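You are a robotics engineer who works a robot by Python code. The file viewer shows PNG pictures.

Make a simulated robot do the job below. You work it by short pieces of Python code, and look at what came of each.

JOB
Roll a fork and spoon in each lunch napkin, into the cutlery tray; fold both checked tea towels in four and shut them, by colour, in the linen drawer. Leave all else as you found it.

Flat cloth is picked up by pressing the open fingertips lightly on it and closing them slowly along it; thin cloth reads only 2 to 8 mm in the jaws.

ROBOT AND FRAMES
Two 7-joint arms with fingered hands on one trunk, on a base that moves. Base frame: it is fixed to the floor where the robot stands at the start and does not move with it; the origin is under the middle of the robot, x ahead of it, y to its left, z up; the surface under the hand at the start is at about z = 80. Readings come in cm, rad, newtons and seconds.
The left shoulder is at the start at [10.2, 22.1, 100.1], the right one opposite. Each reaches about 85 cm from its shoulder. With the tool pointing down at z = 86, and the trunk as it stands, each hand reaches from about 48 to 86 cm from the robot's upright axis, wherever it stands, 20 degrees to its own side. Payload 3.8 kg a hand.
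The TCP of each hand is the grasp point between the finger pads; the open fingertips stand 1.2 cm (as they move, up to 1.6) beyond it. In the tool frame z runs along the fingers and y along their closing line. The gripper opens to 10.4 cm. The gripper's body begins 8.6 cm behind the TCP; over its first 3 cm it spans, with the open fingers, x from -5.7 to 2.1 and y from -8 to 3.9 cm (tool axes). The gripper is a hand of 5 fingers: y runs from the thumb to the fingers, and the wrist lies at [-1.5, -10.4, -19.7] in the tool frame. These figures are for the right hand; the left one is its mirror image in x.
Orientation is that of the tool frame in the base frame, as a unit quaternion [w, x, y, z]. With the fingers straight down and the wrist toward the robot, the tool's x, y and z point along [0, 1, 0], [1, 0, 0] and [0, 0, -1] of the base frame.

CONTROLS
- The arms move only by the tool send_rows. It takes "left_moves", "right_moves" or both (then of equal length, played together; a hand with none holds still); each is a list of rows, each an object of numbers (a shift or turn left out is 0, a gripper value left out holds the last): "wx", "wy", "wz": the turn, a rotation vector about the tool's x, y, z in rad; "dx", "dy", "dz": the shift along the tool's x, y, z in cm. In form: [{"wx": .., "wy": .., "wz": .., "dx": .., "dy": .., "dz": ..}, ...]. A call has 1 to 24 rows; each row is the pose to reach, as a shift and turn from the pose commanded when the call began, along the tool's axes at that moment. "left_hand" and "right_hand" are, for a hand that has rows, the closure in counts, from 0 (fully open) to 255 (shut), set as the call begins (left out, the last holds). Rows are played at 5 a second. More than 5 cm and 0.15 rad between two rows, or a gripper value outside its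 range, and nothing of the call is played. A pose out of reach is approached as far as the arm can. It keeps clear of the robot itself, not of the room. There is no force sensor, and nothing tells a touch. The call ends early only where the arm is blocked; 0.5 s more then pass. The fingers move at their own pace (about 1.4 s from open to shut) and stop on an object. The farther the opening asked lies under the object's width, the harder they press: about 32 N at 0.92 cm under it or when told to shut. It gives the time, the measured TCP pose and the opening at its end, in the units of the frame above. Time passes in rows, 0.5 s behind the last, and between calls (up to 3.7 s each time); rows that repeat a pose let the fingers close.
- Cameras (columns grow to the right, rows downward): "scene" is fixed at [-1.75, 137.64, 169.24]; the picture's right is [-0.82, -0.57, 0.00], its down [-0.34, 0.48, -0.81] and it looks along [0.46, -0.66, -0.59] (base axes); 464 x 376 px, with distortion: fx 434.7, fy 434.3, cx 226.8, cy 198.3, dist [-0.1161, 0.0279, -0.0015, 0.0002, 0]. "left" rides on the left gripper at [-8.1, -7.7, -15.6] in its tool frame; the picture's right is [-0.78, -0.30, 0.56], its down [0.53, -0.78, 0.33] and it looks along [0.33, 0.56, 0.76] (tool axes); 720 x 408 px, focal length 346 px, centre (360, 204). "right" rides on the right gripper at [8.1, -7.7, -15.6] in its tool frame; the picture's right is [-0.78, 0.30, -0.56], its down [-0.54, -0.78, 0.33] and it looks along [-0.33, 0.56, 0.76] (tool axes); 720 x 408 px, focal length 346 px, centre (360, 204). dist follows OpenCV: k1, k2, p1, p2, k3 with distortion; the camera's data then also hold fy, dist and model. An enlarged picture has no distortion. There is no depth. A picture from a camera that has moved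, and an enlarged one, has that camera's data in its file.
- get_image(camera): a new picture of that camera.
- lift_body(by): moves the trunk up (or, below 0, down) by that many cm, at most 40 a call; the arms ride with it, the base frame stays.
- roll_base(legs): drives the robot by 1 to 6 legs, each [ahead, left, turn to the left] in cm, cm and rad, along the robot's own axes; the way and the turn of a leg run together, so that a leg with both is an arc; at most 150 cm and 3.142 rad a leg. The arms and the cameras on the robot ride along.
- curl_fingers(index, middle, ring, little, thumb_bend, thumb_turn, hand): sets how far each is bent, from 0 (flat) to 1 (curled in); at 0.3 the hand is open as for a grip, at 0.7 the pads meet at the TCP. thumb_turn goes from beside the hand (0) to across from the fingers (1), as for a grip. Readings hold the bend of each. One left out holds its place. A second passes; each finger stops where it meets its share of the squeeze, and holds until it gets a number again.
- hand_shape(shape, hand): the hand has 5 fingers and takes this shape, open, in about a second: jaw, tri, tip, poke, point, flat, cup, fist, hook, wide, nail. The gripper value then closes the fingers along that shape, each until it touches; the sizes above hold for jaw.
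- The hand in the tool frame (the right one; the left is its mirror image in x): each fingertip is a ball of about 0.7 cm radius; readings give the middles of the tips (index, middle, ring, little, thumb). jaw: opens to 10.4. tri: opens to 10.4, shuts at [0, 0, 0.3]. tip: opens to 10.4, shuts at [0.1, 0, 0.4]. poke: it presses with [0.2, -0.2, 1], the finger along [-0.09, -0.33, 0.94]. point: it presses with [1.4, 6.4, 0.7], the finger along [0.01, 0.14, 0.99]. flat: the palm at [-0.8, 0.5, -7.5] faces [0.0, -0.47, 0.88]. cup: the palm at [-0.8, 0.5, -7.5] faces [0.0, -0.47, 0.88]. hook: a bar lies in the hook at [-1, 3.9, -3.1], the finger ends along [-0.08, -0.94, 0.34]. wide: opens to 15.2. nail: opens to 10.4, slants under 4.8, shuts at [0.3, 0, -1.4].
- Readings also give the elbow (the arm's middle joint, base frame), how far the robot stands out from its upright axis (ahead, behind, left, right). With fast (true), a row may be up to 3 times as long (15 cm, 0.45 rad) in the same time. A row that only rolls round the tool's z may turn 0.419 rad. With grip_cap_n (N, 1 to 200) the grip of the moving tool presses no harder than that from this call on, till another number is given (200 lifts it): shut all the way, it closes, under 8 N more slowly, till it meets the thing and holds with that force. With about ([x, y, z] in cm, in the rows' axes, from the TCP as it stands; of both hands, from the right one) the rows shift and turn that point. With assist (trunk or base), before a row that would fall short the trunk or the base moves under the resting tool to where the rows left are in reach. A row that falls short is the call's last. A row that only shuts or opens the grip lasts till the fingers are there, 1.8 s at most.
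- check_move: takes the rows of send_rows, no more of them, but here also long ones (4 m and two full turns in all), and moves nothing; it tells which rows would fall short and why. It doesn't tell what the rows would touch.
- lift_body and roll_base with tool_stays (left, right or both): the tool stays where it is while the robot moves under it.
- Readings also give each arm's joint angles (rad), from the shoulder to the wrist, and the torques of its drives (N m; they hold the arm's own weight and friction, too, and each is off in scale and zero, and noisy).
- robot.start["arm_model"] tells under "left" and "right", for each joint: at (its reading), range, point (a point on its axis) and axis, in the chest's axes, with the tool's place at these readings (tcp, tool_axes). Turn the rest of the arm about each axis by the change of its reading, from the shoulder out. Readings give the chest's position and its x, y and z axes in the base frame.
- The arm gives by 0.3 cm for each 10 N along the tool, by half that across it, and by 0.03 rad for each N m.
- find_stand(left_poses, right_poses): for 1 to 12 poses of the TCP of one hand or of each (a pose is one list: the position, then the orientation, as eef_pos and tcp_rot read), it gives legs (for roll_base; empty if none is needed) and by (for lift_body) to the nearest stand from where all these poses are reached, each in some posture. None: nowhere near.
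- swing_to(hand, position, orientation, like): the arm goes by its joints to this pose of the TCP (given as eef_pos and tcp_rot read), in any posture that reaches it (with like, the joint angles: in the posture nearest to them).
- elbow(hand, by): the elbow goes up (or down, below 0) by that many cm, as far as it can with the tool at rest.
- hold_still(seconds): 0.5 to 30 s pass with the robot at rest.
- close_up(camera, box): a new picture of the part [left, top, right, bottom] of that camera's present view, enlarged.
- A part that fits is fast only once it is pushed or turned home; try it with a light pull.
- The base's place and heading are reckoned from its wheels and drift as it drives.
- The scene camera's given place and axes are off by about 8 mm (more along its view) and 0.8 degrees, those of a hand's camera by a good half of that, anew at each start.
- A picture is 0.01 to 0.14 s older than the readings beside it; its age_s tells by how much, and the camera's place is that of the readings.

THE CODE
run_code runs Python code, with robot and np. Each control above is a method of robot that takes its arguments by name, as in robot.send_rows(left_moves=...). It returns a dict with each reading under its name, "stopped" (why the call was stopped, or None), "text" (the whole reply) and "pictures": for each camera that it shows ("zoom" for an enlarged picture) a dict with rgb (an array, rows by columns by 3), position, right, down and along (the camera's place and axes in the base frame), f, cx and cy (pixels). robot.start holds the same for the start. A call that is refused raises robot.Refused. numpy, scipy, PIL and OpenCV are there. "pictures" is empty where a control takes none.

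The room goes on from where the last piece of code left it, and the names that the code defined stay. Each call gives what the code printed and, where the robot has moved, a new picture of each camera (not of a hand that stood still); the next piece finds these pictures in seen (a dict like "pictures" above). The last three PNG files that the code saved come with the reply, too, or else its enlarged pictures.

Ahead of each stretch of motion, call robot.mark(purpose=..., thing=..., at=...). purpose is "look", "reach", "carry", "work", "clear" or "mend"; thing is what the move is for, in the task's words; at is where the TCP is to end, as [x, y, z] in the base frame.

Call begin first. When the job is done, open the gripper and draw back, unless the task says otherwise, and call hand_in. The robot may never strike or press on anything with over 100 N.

Request:
begin()

```text
The code runs in /workdir/runs/start0.
t: 0.0
left_eef_pos: [38.14, 39.19, 97.96]
left_tcp_rot: [0.001, 0.707, 0.707, -0.001]
left_gripper_width: 10.38
left_shape: jaw
left_bend: [0.3, 0.3, 0.3, 0.3, 0.3, 0.97]
left_fingertips: [[-0.59, 5.8, 0.32], [1.13, 5.86, 0.43], [2.84, 6.04, 0.05], [4.3, 5.63, -1.97], [0.01, -5.84, 0.24]]
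left_joint angles: [0.407, 1.115, 0.88, 2.297, 1.44, -2.011, 0.389]
left_joint torques: [5.89, 14.43, 2.69, -0.72, -0.25, 0.52, -0.16]
left_elbow: [12.85, 49.41, 89.49]
right_eef_pos: [59.2, -7.55, 98.22]
right_tcp_rot: [-0.001, 0.707, 0.707, 0.0]
right_gripper_width: 10.36
right_shape: jaw
right_bend: [0.3, 0.3, 0.3, 0.3, 0.3, 0.97]
right_fingertips: [[0.57, 5.78, 0.25], [-1.17, 5.87, 0.4], [-2.76, 5.91, 0.0], [-4.27, 5.75, -1.91], [-0.01, -5.96, 0.12]]
right_joint angles: [1.637, 0.342, -0.703, 1.751, 0.723, -2.011, 0.817]
right_joint torques: [13.86, 0.41, 5.12, 0.95, -0.44, 0.73, -0.14]
right_elbow: [37.92, -29.79, 94.69]
trunk travel left (down, up): [-10.0, 35.6]
robot x, y, heading: [0.31, 0.05, 0.002]
stands out: [66.7, 32.8, 56.5, 37.4]
chest position: [6.46, 0.12, 101.36]
chest axes: [[0.9459, 0.0, -0.3246], [0.0, 1.0, -0.0001], [0.3246, 0.0001, 0.9459]]
at 0 s; pictures: scene, right, left
```

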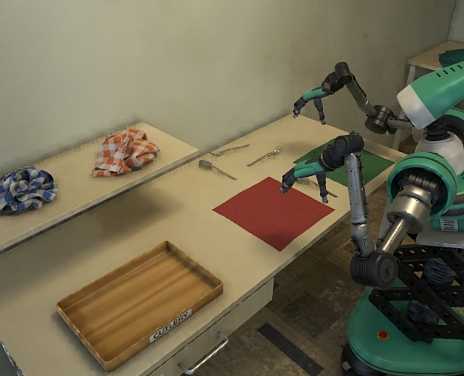

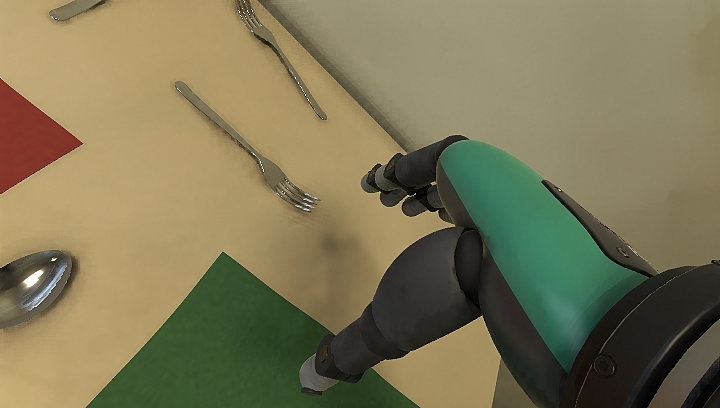

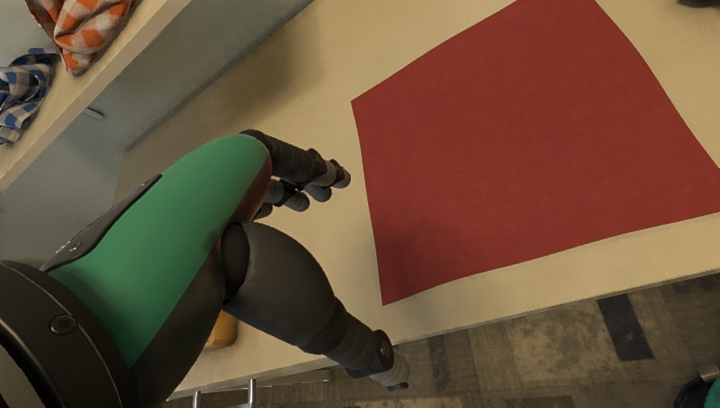

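```python
import os, json
from PIL import Image
print(robot.start.keys())
for k,v in robot.start['pictures'].items():
    print(k, {a:(b if a!='rgb' else b.shape) for a,b in v.items()})
print(robot.start['arm_model'])
r=robot.close_up(camera='scene', box=[0,0,464,376])
z=r['pictures']['zoom']
print({a:(b if a!='rgb' else b.shape) for a,b in z.items()})
print(os.listdir('.'))
```

```text
dict_keys(['stopped', 'text', 't', 'left_eef_pos', 'left_tcp_rot', 'left_gripper_width', 'left_shape', 'left_bend', 'left_fingertips', 'left_joint angles', 'left_joint torques', 'left_elbow', 'right_eef_pos', 'right_tcp_rot', 'right_gripper_width', 'right_shape', 'right_bend', 'right_fingertips', 'right_joint angles', 'right_joint torques', 'right_elbow', 'trunk travel left (down, up)', 'robot x, y, heading', 'stands out', 'chest position', 'chest axes', 'pictures', 'arm_model'])
scene {'position': array([ -1.75, 137.64, 169.24]), 'right': array([-0.8194, -0.5733,  0.    ]), 'down': array([-0.3357,  0.4797, -0.8107]), 'along': array([ 0.4648, -0.6642, -0.5855]), 'f': 434.7, 'cx': 226.8, 'cy': 198.3, 'fy': 434.3, 'dist': array([-0.1161,  0.0279, -0.0015,  0.0002,  0.    ]), 'model': 'radial', 'age_s': 0.115, 'rgb': (376, 464, 3)}
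right {'position': array([ 51.44,   0.4 , 113.68]), 'right': array([ 0.2964, -0.7767,  0.5558]), 'down': array([-0.7775, -0.5342, -0.3319]), 'along': array([ 0.5547, -0.3338, -0.7621]), 'f': 345.7, 'cx': 360.0, 'cy': 204.0, 'age_s': 0.118, 'rgb': (408, 720, 3)}
left {'position': array([ 30.31,  31.19, 113.45]), 'right': array([-0.2958, -0.7761, -0.5569]), 'down': array([-0.7774,  0.5343, -0.3317]), 'along': array([ 0.555 ,  0.3348, -0.7615]), 'f': 345.7, 'cx': 360.0, 'cy': 204.0, 'age_s': 0.111, 'rgb': (408, 720, 3)}
{'left': {'at': [0.40666, 1.11509, 0.88, 2.2972, 1.44042, -2.0101, 0.38868], 'range': [[-1.15192, 2.96706], [-0.40143, 2.56563], [-2.56563, 2.56563], [0.03491, 2.51327], [-2.86234, 2.86234], [-2.00713, 2.00713], [-3.00197, 3.00197]], 'point': [[3.96, 15.2, 0.02], [3.96, 22.1, 0.02], [5.49, 29.97, -3.52], [9.97, 49.33, -9.15], [12.19, 48.38, 1.48], [14.8, 40.73, 22.27], [19.35, 40.73, 19.19]], 'axis': [[0.0, -1.0, -0.0001], [0.9183, 0.0, 0.3958], [-0.1742, -0.898, 0.404], [0.9343, -0.2803, -0.2203], [-0.1169, 0.3429, -0.9321], [-0.2125, -0.9254, -0.3138], [-0.8283, 0.0003, 0.5603]], 'slides': [False, False, False, False, False, False, False], 'tcp': [31.07, 39.23, 7.0], 'tool_axes': [[0.0002, 1.0, -0.0002], [0.9459, -0.0001, 0.3243], [0.3243, -0.0002, -0.9459]]}, 'right': {'at': [1.63642, 0.34191, -0.70354, 1.75074, 0.72292, -2.0101, 0.81629], 'range': [[-1.15192, 2.96706], [-0.40143, 2.56563], [-2.56563, 2.56563], [0.03491, 2.51327], [-2.86234, 2.86234], [-2.00713, 2.00713], [-3.00197, 3.00197]], 'point': [[3.96, -15.22, 0.02], [3.96, -22.12, 0.02], [12.2, -25.06, 0.56], [31.91, -30.11, 4.12], [34.68, -23.84, 12.6], [34.58, -9.13, 29.36], [39.13, -9.13, 26.28]], 'axis': [[0.0, -1.0, -0.0001], [0.0659, 0.0001, -0.9978], [0.9401, -0.3353, 0.062], [-0.2977, -0.7185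, 0.6286], [-0.0047, 0.6596, 0.7516], [0.4083, -0.6849, 0.6035], [0.8282, -0.0001, -0.5605]], 'slides': [False, False, False, False, False, False, False], 'tcp': [50.85, -7.63, 14.09], 'tool_axes': [[0.0, 1.0, -0.0002], [0.946, 0.0, 0.3241], [0.3241, -0.0002, -0.946]]}}
{'position': array([ -1.75, 137.64, 169.24]), 'right': array([-0.8194, -0.5733,  0.    ]), 'down': array([-0.3357,  0.4797, -0.8107]), 'along': array([ 0.4648, -0.6642, -0.5855]), 'f': 411.2, 'cx': 226.5, 'cy': 198.9, 'age_s': 0.115, 'rgb': (380, 464, 3)}
['now.json', '.link', '.new', '.mark', '.shown', 'printed.txt', 'pics']
at 0 s; pictures: 002_zoom.png
```

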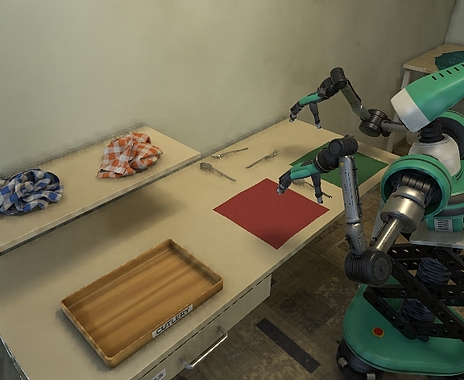

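```python
Z={}
for name,box in dict(a=[180,110,400,270],b=[0,110,200,250],c=[40,220,300,376]).items():
    r=robot.close_up(camera='scene', box=box)
    Z[name]=r['pictures']['zoom']
    print({a:(b if a!='rgb' else b.shape) for a,b in Z[name].items()})
```

```text
{'position': array([ -1.75, 137.64, 169.24]), 'right': array([-0.8194, -0.5733,  0.    ]), 'down': array([-0.3357,  0.4797, -0.8107]), 'along': array([ 0.4648, -0.6642, -0.5855]), 'f': 899.6, 'cx': 97.3, 'cy': 207.3, 'age_s': 0.115, 'rgb': (380, 464, 3)}
{'position': array([ -1.75, 137.64, 169.24]), 'right': array([-0.8194, -0.5733,  0.    ]), 'down': array([-0.3357,  0.4797, -0.8107]), 'along': array([ 0.4648, -0.6642, -0.5855]), 'f': 968.2, 'cx': 523.7, 'cy': 232.0, 'age_s': 0.115, 'rgb': (380, 464, 3)}
{'position': array([ -1.75, 137.64, 169.24]), 'right': array([-0.8194, -0.5733,  0.    ]), 'down': array([-0.3357,  0.4797, -0.8107]), 'along': array([ 0.4648, -0.6642, -0.5855]), 'f': 747.3, 'cx': 335.1, 'cy': 18.6, 'age_s': 0.115, 'rgb': (380, 464, 3)}
at 0 s; pictures: 003_zoom.png, 004_zoom.png, 005_zoom.png
```

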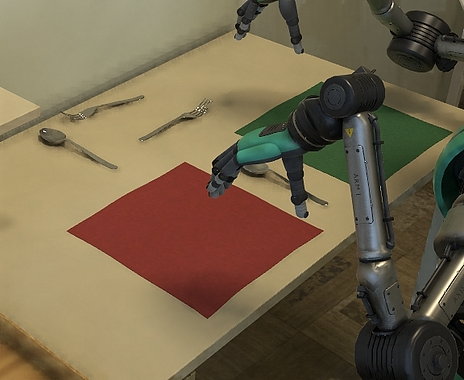

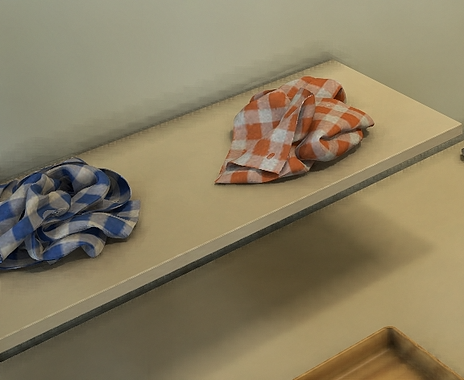

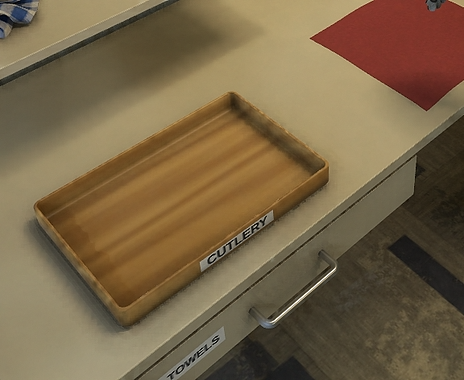

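```python
import cv2
from scipy.spatial.transform import Rotation as Rot
from PIL import ImageDraw
np.set_printoptions(precision=2, suppress=True, linewidth=160)
def ray(p,u,v):
    fy=p.get('fy',p['f'])
    if 'dist' in p and p['dist'] is not None:
        K=np.array([[p['f'],0,p['cx']],[0,fy,p['cy']],[0,0,1]])
        x,y=cv2.undistortPoints(np.array([[[u,v]]],float),K,np.array(p['dist'],float))[0,0]
    else:
        x,y=(u-p['cx'])/p['f'],(v-p['cy'])/fy
    d=np.array(p['along'])+x*np.array(p['right'])+y*np.array(p['down'])
    return np.array(p['position'],float),d/np.linalg.norm(d)
def onz(p,u,v,z):
    o,d=ray(p,u,v); return o+d*(z-o[2])/d[2]
def proj(p,X):
    X=np.atleast_2d(np.array(X,float))-p['position']
    c=np.stack([X@p['right'],X@p['down'],X@p['along']],1)
    x,y=c[:,0]/c[:,2],c[:,1]/c[:,2]
    if 'dist' in p and p['dist'] is not None:
        k1,k2,p1,p2,k3=p['dist']; r2=x*x+y*y
        f=1+k1*r2+k2*r2**2+k3*r2**3
        x,y=x*f+2*p1*x*y+p2*(r2+2*x*x), y*f+p1*(r2+2*y*y)+2*p2*x*y
    return np.stack([p['cx']+p['f']*x,p['cy']+p.get('fy',p['f'])*y],1)
def tri(*obs):
    A=np.zeros((3,3));b=np.zeros(3);rs=[]
    for p,u,v in obs:
        o,d=ray(p,u,v);M=np.eye(3)-np.outer(d,d);A+=M;b+=M@o;rs.append((o,M))
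    X=np.linalg.solve(A,b)
    return X,[round(float(np.linalg.norm(M@(X-o))),2) for o,M in rs]
def topview(p,z,x0,x1,y0,y1,s=10):
    # picture: up = +x, left = +y
    H=int((x1-x0)*s);W=int((y1-y0)*s)
    xs=x1-(np.arange(H)+.5)/s; ys=y1-(np.arange(W)+.5)/s
    XX,YY=np.meshgrid(xs,ys,indexing='ij')
    P=np.stack([XX.ravel(),YY.ravel(),np.full(XX.size,z)],1)
    uv=proj(p,P).astype(np.float32)
    bad=((P-p['position'])@p['along'])<1
    uv[bad]=-100
    im=cv2.remap(np.ascontiguousarray(p['rgb']),uv[:,0].reshape(H,W),uv[:,1].reshape(H,W),cv2.INTER_CUBIC)
    return im
def grid(im,x0,x1,y0,y1,s=10,step=5):
    I=Image.fromarray(im).convert('RGB');d=ImageDraw.Draw(I,'RGBA')
    for x in np.arange(np.ceil(x0/step)*step,x1+.01,step):
        v=(x1-x)*s;d.line([(0,v),(I.width,v)],fill=(255,255,255,60));d.text((2,v),f'{x:g}',fill=(255,255,0,255))
    for y in np.arange(np.ceil(y0/step)*step,y1+.01,step):
        u=(y1-y)*s;d.line([(u,0),(u,I.height)],fill=(255,255,255,60));d.text((u+1,2),f'{y:g}',fill=(0,255,255,255))
    return I
def tv(p,z,x0,x1,y0,y1,s=10,name='tv.png',step=5):
    I=grid(topview(p,z,x0,x1,y0,y1,s),x0,x1,y0,y1,s,step);I.save(name);return I
def up(p,name,k=2,box=None):
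    I=Image.fromarray(p['rgb'])
    if box: I=I.crop(box)
    I.resize((int(I.width*k),int(I.height*k)),Image.LANCZOS).save(name)
S0=robot.start['pictures']
print('red far-left',tri((Z['a'],66.5,231),(S0['left'],351,101)))
print('red near-left',tri((Z['a'],207,318),(S0['left'],383,305)))
print('red far-right',tri((Z['a'],185,162),(S0['right'],83,144)))
print('green far-left',tri((Z['a'],234,132),(S0['right'],223,251)))
print('fork end',tri((Z['a'],139,141),(S0['right'],177,83)))
print('fork2 end',tri((Z['a'],144,97),(S0['right'],325,119)))
tv(S0['scene'],80,20,110,-50,140,s=6,name='tv0.png')
tv(S0['left'],80,20,100,0,110,s=8,name='tv1.png')
tv(S0['right'],80,30,100,-50,40,s=10,name='tv2.png')
```

```text
red far-left (array([72.09, 41.84, 78.14]), [0.96, 0.96])
red near-left (array([41.7 , 48.15, 78.57]), [0.58, 0.58])
red far-right (array([65.76, 12.41, 77.56]), [0.11, 0.11])
green far-left (array([63.47, -3.04, 77.2 ]), [0.25, 0.25])
fork end (array([77.29, 10.61, 77.3 ]), [0.06, 0.06])
fork2 end (array([86.75, -5.74, 76.88]), [0.32, 0.32])
at 0 s; pictures: tv0.png, tv1.png, tv2.png
```

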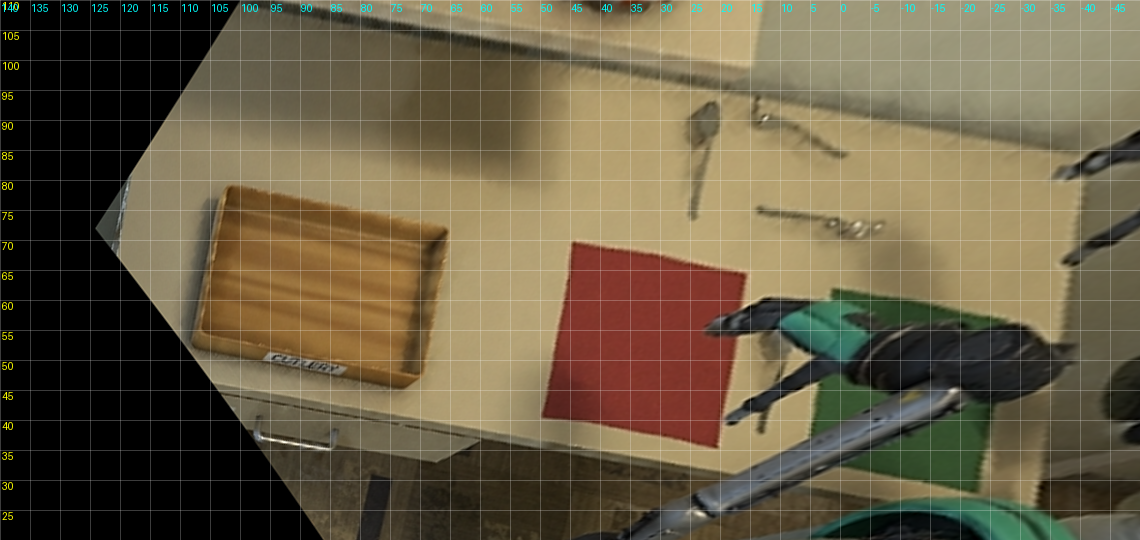

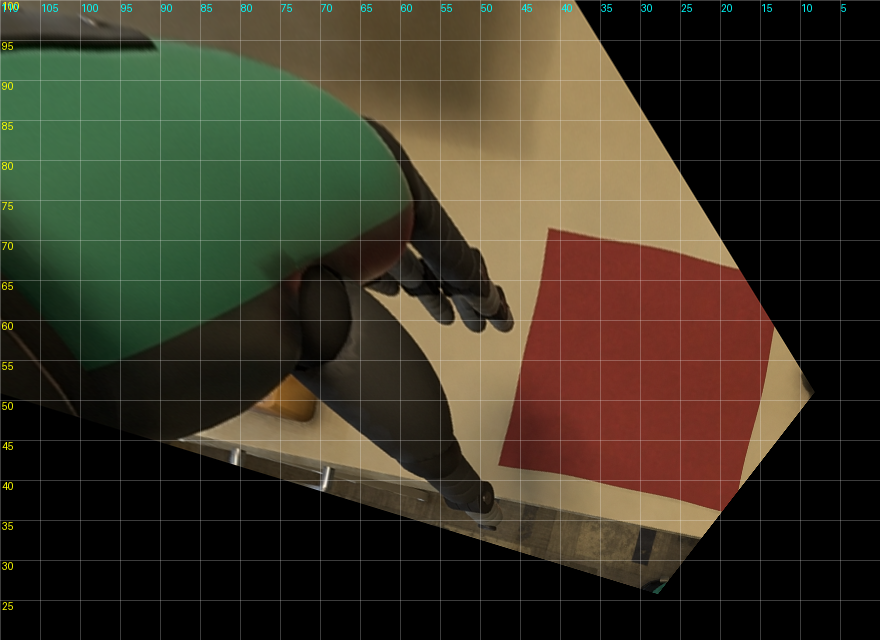

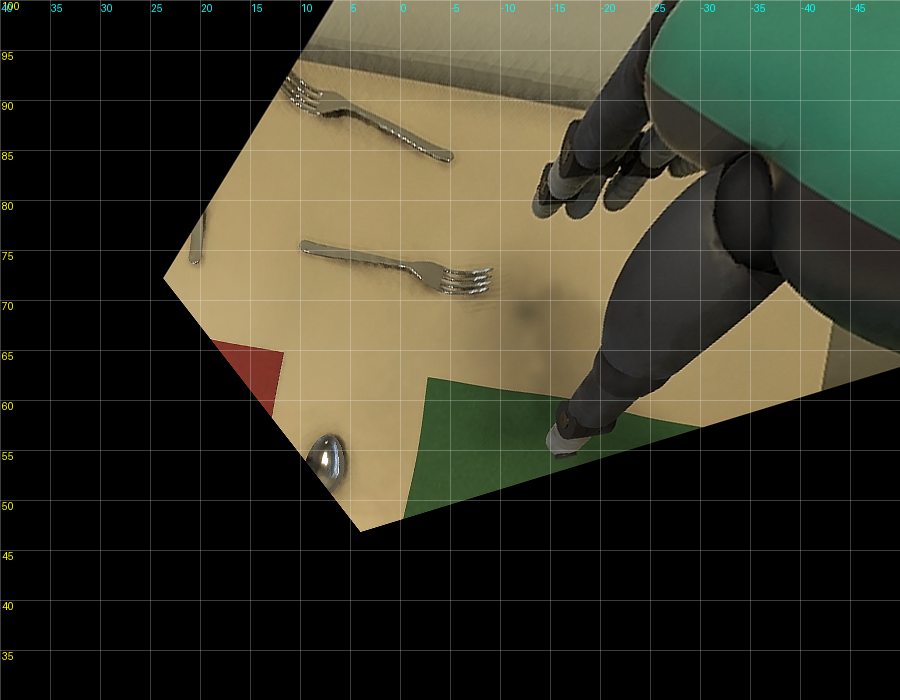

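```python
import time
def cu(cam,box):
    return robot.close_up(camera=cam, box=box)['pictures']['zoom']
Z['f1']=cu('right',[130,60,370,230])
Z['l1']=cu('left',[120,300,360,408])
Z['l2']=cu('left',[0,0,260,160])
```

```text
at 0 s; pictures: 006_zoom.png, 007_zoom.png, 008_zoom.png
```

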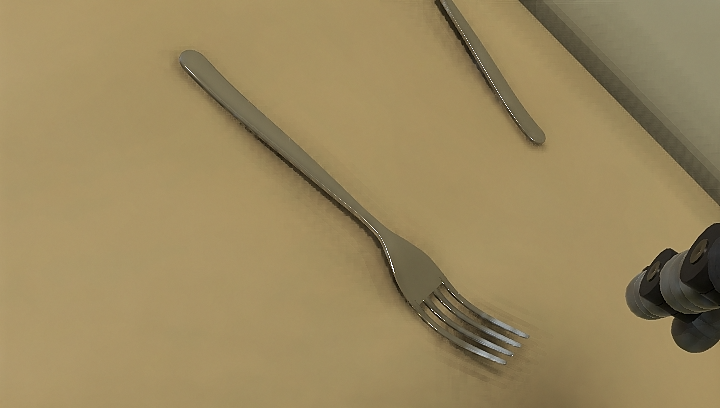

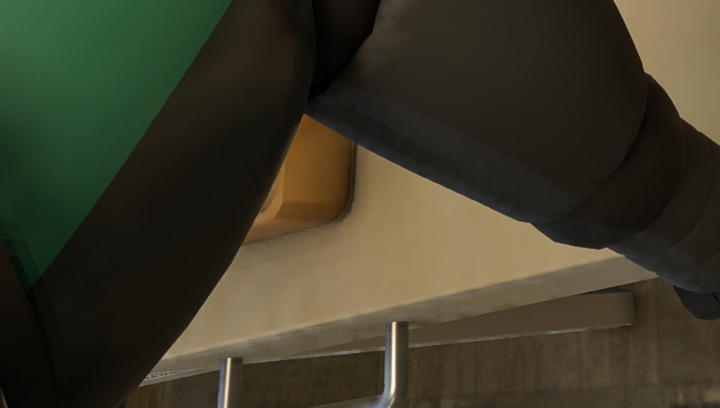

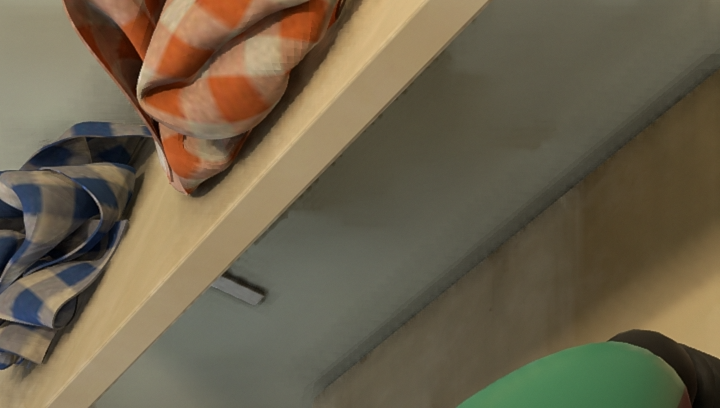

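```python
from scipy.optimize import least_squares
def q2R(q): return Rot.from_quat([q[1],q[2],q[3],q[0]]).as_matrix()
def R2q(R):
    q=Rot.from_matrix(R).as_quat(); return [float(q[3]),float(q[0]),float(q[1]),float(q[2])]
def rv(v): return Rot.from_rotvec(v).as_matrix()
def Rz(a): return rv([0,0,np.radians(a)])
def Ry(a): return rv([0,np.radians(a),0])
def Rx(a): return rv([np.radians(a),0,0])
ST=dict(robot.start)
def pose(h,s=None):
    s=s or ST
    return np.array(s[h+'_eef_pos'],float),q2R(s[h+'_tcp_rot'])
def tips(h,s=None):
    s=s or ST
    p,R=pose(h,s); return p+np.array(s[h+'_fingertips'])@R.T
AM=robot.start['arm_model']
def fk(h,q):
    m=AM[h];R=np.eye(3);t=np.zeros(3);pts=[]
    for i in range(7):
        a=np.array(m['axis'][i]);p=np.array(m['point'][i]);pts.append(R@p+t)
        Ri=rv(a/np.linalg.norm(a)*(q[i]-m['at'][i]))
        t=t+R@(p-Ri@p);R=R@Ri
    return R@np.array(m['tcp'])+t,R@np.array(m['tool_axes']).T,np.array(pts)
def chest(s=None):
    s=s or ST
    return np.array(s['chest position']),np.array(s['chest axes']).T
c,C=chest()
for h in ['left','right']:
    p,R,pts=fk(h,ST[h+'_joint angles']);print(c+C@p,pose(h)[0],np.abs(C@R-pose(h)[1]).max(), c+C@pts[1], c+C@pts[3])
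    print(proj(S0[h],tips(h)))
    print(proj(S0['scene'],tips(h)))
def marks(p,X,name,k=2,box=None,rad=0.7):
    I=Image.fromarray(p['rgb']);box=box or (0,0,I.width,I.height)
    I=I.crop(box);I=I.resize((int(I.width*k),int(I.height*k)),Image.LANCZOS);d=ImageDraw.Draw(I)
    X=np.atleast_2d(X)
    for x,(u,v) in zip(X,proj(p,X)):
        r=max(2,rad*p['f']/((x-p['position'])@p['along'])*k)
        u=(u+.5-box[0])*k;v=(v+.5-box[1])*k
        d.ellipse([u-r,v-r,u+r,v+r],outline=(255,255,0))
    I.save(name)
marks(S0['right'],tips('right'),'m1.png',k=3,box=(260,130,500,408))
marks(S0['left'],tips('left'),'m2.png',k=3,box=(220,130,460,408))
Z['h']=cu('scene',[265,80,345,215])
marks(Z['h'],np.vstack([tips('left'),tips('right')]),'m3.png',k=2)
```

```text
[38.11 39.37 97.89] [38.14 39.19 97.96] 0.0025349380758525448 [ 10.21  22.22 100.09] [12.92 49.45 89.46]
[[344.69 182.18]
 [325.6  196.66]
 [302.45 206.48]
 [265.33 213.47]
 [402.88 378.34]]
[[291.84 182.15]
 [288.88 185.06]
 [285.65 186.48]
 [285.   183.49]
 [326.97 195.91]]
[59.12 -7.53 98.22] [59.2  -7.55 98.22] 0.001338897677427993 [ 10.21 -22.   100.1 ] [ 37.98 -29.99  94.92]
[[375.89 182.45]
 [395.06 197.02]
 [416.8  207.44]
 [454.02 212.29]
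 [316.82 382.63]]
[[298.99 111.43]
 [300.77 110.23]
 [302.59 107.93]
 [305.12 102.3 ]
 [327.28 118.21]]
at 0 s; pictures: m1.png, m2.png, m3.png
```

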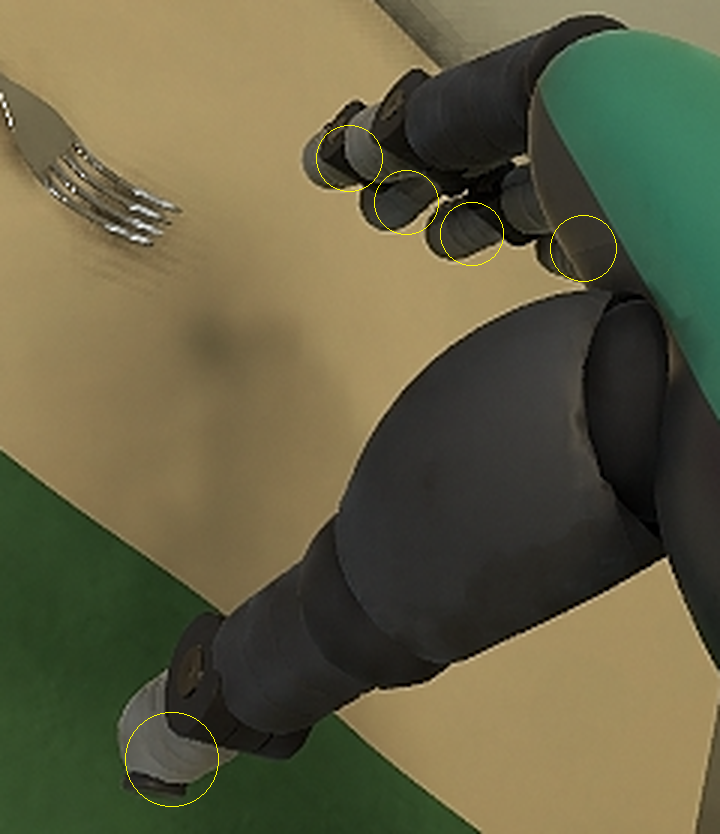

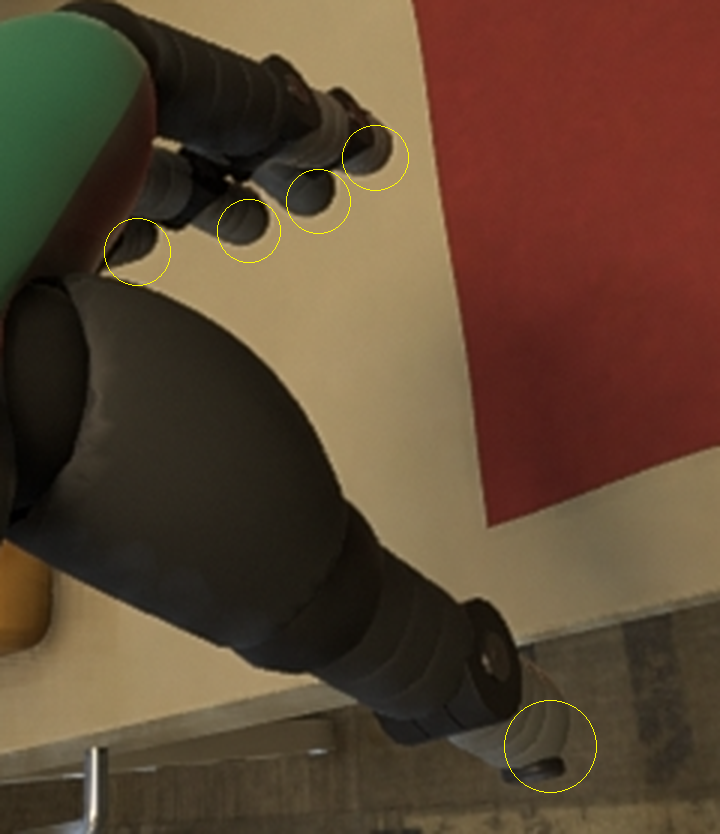

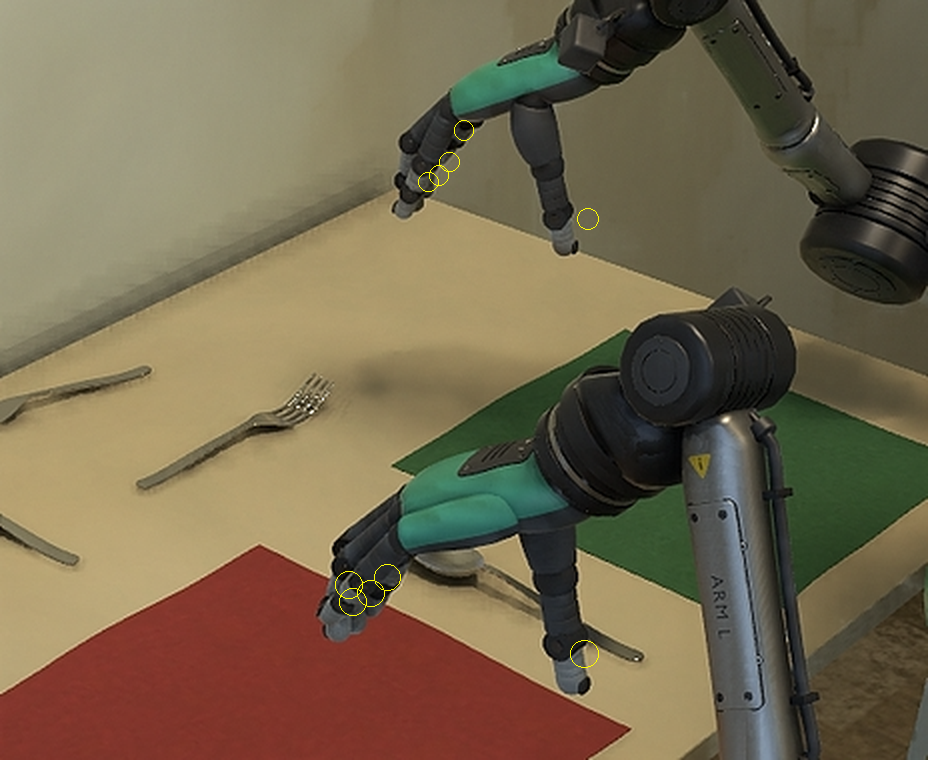

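```python
CAL={k:np.zeros(6) for k in ['scene','left','right']}
def fix(p,cam,c=None):
    c=CAL[cam] if c is None else c
    B=np.stack([p['right'],p['down'],p['along']],1)
    U,_,Vt=np.linalg.svd(B);B=U@Vt
    B2=B@rv(c[3:]/100)
    q=dict(p);q['position']=np.array(p['position'])+B@c[:3];q['right'],q['down'],q['along']=B2.T
    return q
KN=[] # known points: (cam,pic,u,v,X,sigma)
tr=tips('right',robot.start);tl=tips('left',robot.start)
for i,(u,v) in {0:(370.2,182.8),1:(389.5,197.2),2:(411.2,207.8),4:(312.8,377.8)}.items(): KN.append(('right',S0['right'],u,v,tr[i],2 if i<4 else 3))
for i,(u,v) in {0:(341.2,178.8),1:(322.2,193.2),2:(300.2,202.5),3:(262.8,208.8),4:(397.8,374.5)}.items(): KN.append(('left',S0['left'],u,v,tl[i],2 if i<4 else 3))
for X,(u,v) in [(tr[0],(200.5,103.5)),(tr[4],(282,121)),(tl[1],(167,314.5)),(tl[4],(285.5,341))]: KN.append(('scene',Z['h'],u,v,X,2))
Z['r1']=cu('scene',[200,165,290,255])
Z['r2']=cu('scene',[260,165,350,255])
up(Z['r1'],'a.png',2);up(Z['r2'],'b.png',2)
up(S0['left'],'c.png',2,box=(330,0,720,408))
```

```text
at 0 s; pictures: a.png, b.png, c.png
```

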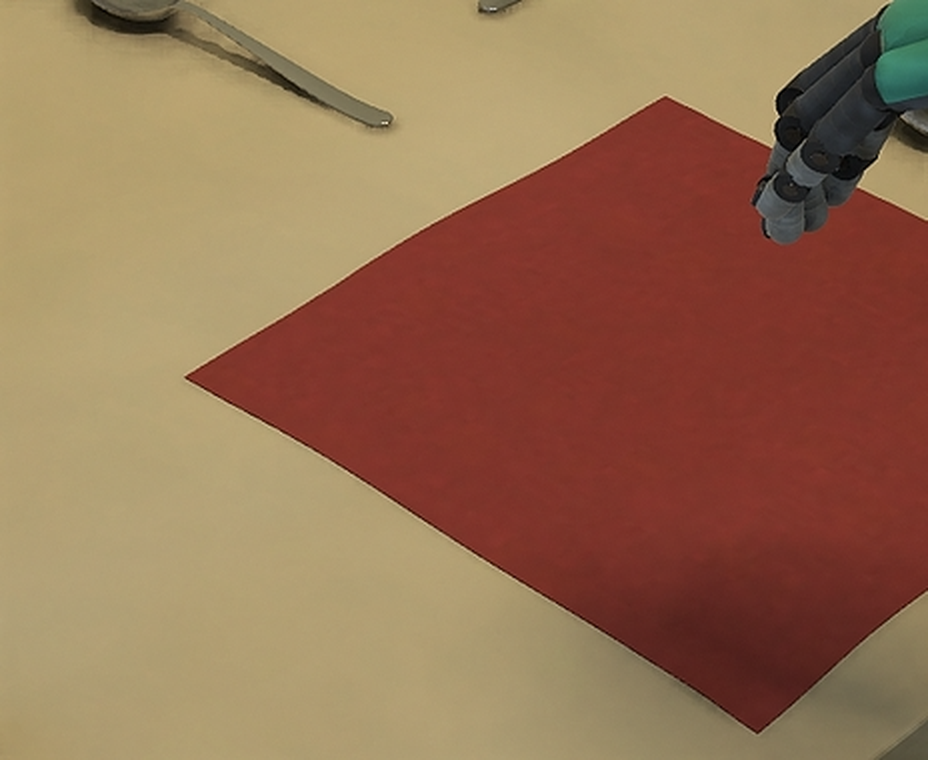

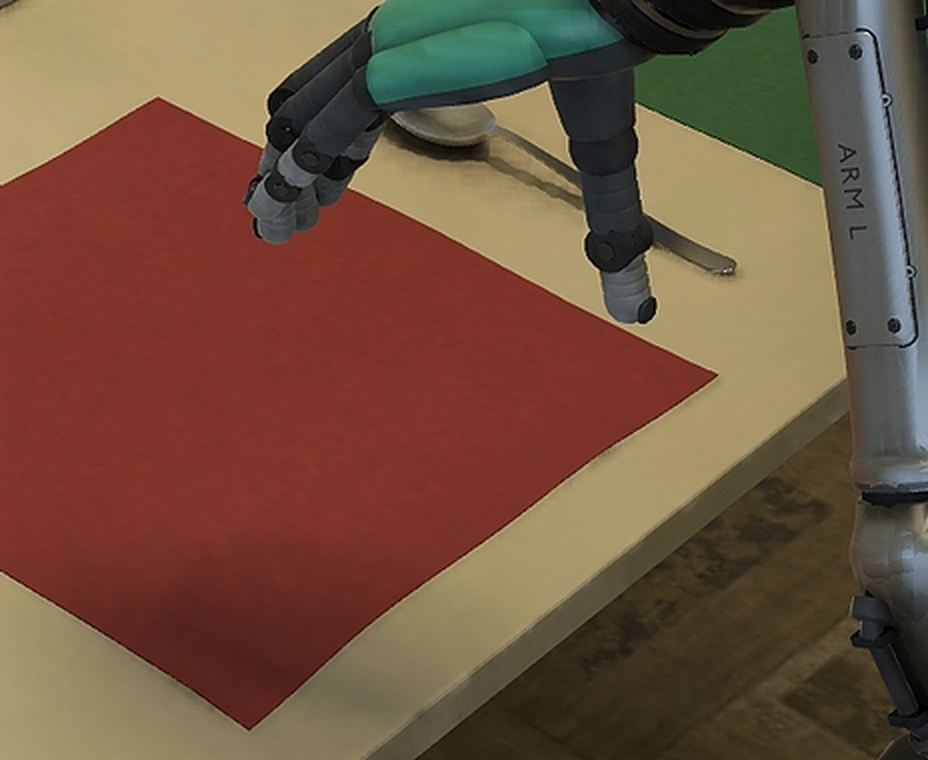

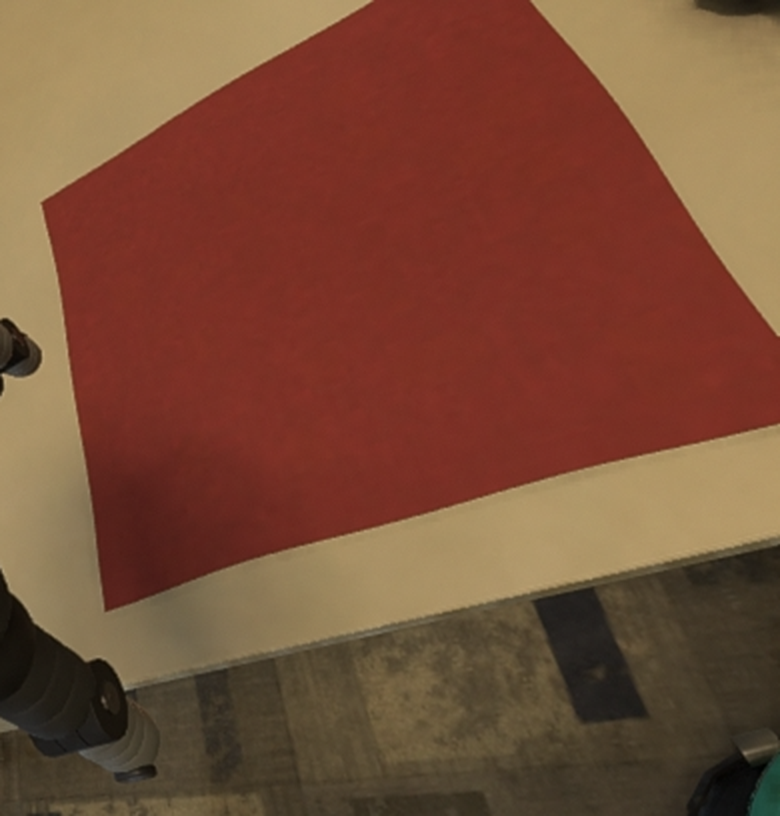

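```python
FT=[] # free points: (list of (cam,pic,u,v,sigma), dz over table or None)
FT.append(([('scene',Z['r1'],92,188,1.5),('left',S0['left'],350.5,101,1)],0.15))
FT.append(([('scene',Z['r1'],379,366.5,1.5),('left',S0['left'],382.3,305,1)],0.15))
FT.append(([('scene',Z['r1'],332.5,48,1.5),('right',S0['right'],83,144,1)],0.15))
FT.append(([('scene',Z['h'],195.5,232.5,1.5),('right',S0['right'],223,251,1)],0.15))
FT.append(([('scene',Z['h'],69.5,243,2),('right',Z['f1'],184,54,3)],0.4))
FT.append(([('scene',Z['h'],74.5,185,2),('right',Z['f1'],541,142,3)],0.4))
FT.append(([('scene',Z['r1'],195,60,2),('right',S0['right'],52,14,1.5)],0.4))
def solve(z0=79.5,zs=5,verbose=True):
    cams=['scene','left','right']
    P0=[]
    for obs,dz in FT:
        if dz is None: P0.append(tri(*[(fix(p,c),u,v) for c,p,u,v,s in obs])[0])
        else:
            c,p,u,v,s=obs[-1];P0.append(onz(fix(p,c),u,v,z0+dz))
    x0=np.concatenate([CAL[c] for c in cams]+[[z0]]+P0)
    def res(x):
        cc={c:x[6*i:6*i+6] for i,c in enumerate(cams)};zt=x[18];P=x[19:].reshape(-1,3);r=[]
        r+=list(cc['scene']/np.array([.6,.6,1,1,1,1]))
        for c in cams[1:]: r+=list(cc[c]/np.array([.35,.35,.5,.6,.6,.6]))
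        r.append((zt-z0)/zs)
        for c,p,u,v,X,s in KN: r+=list((proj(fix(p,c,cc[c]),X)[0]-[u,v])/s)
        for (obs,dz),X in zip(FT,P):
            for c,p,u,v,s in obs: r+=list((proj(fix(p,c,cc[c]),X)[0]-[u,v])/s)
            if dz is not None: r.append((X[2]-zt-dz)/.1)
        return np.array(r)
    o=least_squares(res,x0,loss='soft_l1');x=o.x
    for i,c in enumerate(cams): CAL[c]=x[6*i:6*i+6]
    cov=np.linalg.inv(o.jac.T@o.jac)
    if verbose: print(CAL,'\nzt',x[18],np.sqrt(cov[18,18]),'\n',o.fun.round(1),'\n',x[19:].reshape(-1,3))
    return x[18]
ZT=solve()
sc=fix(S0['scene'],'scene')
e1=onz(fix(S0['left'],'left'),330+130/2,684/2,ZT);e2=onz(fix(S0['left'],'left'),719,537/2,ZT)
e3=onz(fix(Z['r2'],'scene'),180,379,ZT);e4=onz(fix(Z['r2'],'scene'),422,189,ZT)
e5=onz(fix(Z['c'],'scene'),120,379,ZT)
print(e1,e2,e3,e4,e5)
tv(sc,ZT,20,110,-50,140,s=6,name='tv0.png')
```

```text
{'scene': array([-0.09, -0.42,  1.47,  1.27,  0.89,  1.71]), 'left': array([ 0.15,  0.18, -0.23, -0.21,  0.39, -0.33]), 'right': array([ 0.27, -0.  , -0.46,  0.11,  0.15,  0.37])} 
zt 80.11746487012525 0.2701857233495037 
 [-0.2 -0.7  1.5  1.3  0.9  1.7  0.4  0.5 -0.5 -0.4  0.7 -0.5  0.8 -0.  -0.9  0.2  0.2  0.6  0.1  0.3  0.3  0.1  0.2 -0.  -0.1 -0.2  0.2  0.   0.   0.1 -0.
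 -0.4  0.2 -0.1  0.4 -0.2 -1.2  0.2  0.4 -0.3  0.3  4.7 -1.  -0.3  0.1  0.1  0.4 -0.1 -0.5  0.1 -1.4 -0.2  0.9  0.8  0.3  0.7 -0.1  0.  -0.4 -0.3 -0.3 -0.3
 -0.1  0.2 -0.   0.5 -0.   0.1 -0.3 -0.1  0.2 -0.3 -0.1 -0.1 -0.1 -0.3  0.3  0.   0.3  0.3] 
 [[70.58 41.1  80.27]
 [41.18 47.23 80.29]
 [64.8  11.65 80.23]
 [62.29 -2.9  80.26]
 [75.51  9.89 80.5 ]
 [84.19 -5.41 80.51]
 [73.91 20.75 80.55]]
[37.39 47.42 80.12] [32.38 22.11 80.12] [37.13 46.16 80.12] [31.03 14.98 80.12] [ 49.35 110.63  80.12]
at 0 s; pictures: tv0.png
```

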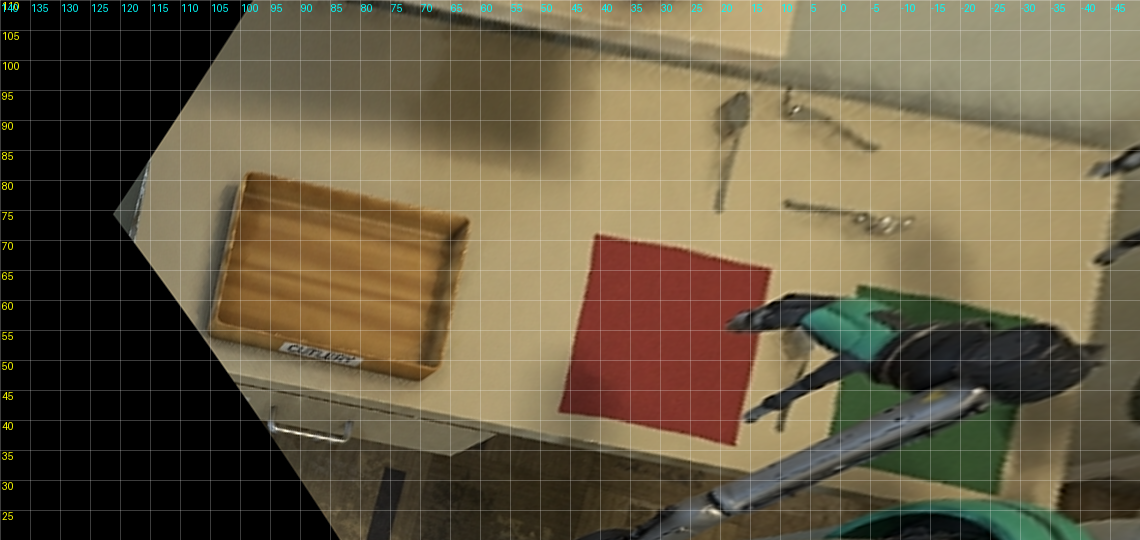

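```python
# table frame: u into the table (0 at front edge), v to the left, z up
class Fr:
    def __init__(s,ang,o): s.ang=ang;s.R=Rz(ang);s.o=np.array(o,float)
    def b(s,X): return np.array(X,float)@s.R.T+s.o      # table->base
    def t(s,X): return (np.array(X,float)-s.o)@s.R      # base->table
A0=-10.9
T0=Fr(A0,Rz(A0)@np.array([27.65,0,0])); T=Fr(A0,T0.o)
def tp(p,cam):
    F=T0 if cam=='scene' else T
    q=fix(p,cam);q['position']=F.t(q['position'])
    for k in ['right','down','along']: q[k]=q[k]@F.R
    return q
def pic(cam): return tp(robot.get_image(camera=cam)['pictures'][cam],cam)
def zoom(cam,box): return tp(cu(cam,[int(b) for b in box]),cam)
print(T0.t([e1,e2,e3,e4,e5]))
def zoom_at(cam,X,pad=5):
    p=pic(cam);uv=proj(p,X);H,W=p['rgb'].shape[:2]
    b=[max(0,uv[:,0].min()-pad),max(0,uv[:,1].min()-pad),min(W,uv[:,0].max()+pad),min(H,uv[:,1].max()+pad)]
    return zoom(cam,b)
def stv(x0,x1,y0,y1,z=80.2,s=15,name='stv.png',n=(2,2),step=5,cam='scene'):
    # sharp top view put together from several enlarged pictures
    xs=np.linspace(x0,x1,n[0]+1).round();ys=np.linspace(y0,y1,n[1]+1).round()
    rows=[]
    for i in range(n[0])[::-1]:
        row=[]
        for j in range(n[1])[::-1]:
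            X=[[a,b,z] for a in xs[i:i+2] for b in ys[j:j+2]]
            try:
                p=zoom_at(cam,X,2);row.append(topview(p,z,xs[i],xs[i+1],ys[j],ys[j+1],s))
            except Exception as e:
                row.append(np.zeros((int((xs[i+1]-xs[i])*s),int((ys[j+1]-ys[j])*s),3),np.uint8))
        rows.append(np.hstack(row))
    im=np.vstack(rows);I=grid(im,x0,x1,y0,y1,s,step);I.save(name);return im
stv(-5,70,-40,65,s=11,n=(2,3),name='a.png')
stv(-15,70,50,130,s=11,n=(2,2),name='b.png')
tv(tp(S0['right'],'right'),80.8,20,70,-15,40,s=18,name='c.png')
```

```text
[[  0.1   53.63  80.12]
 [ -0.04  27.83  80.12]
 [  0.08  52.35  80.12]
 [ -0.02  20.58  80.12]
 [ -0.11 117.97  80.12]]
at 0 s; pictures: a.png, b.png, c.png
```

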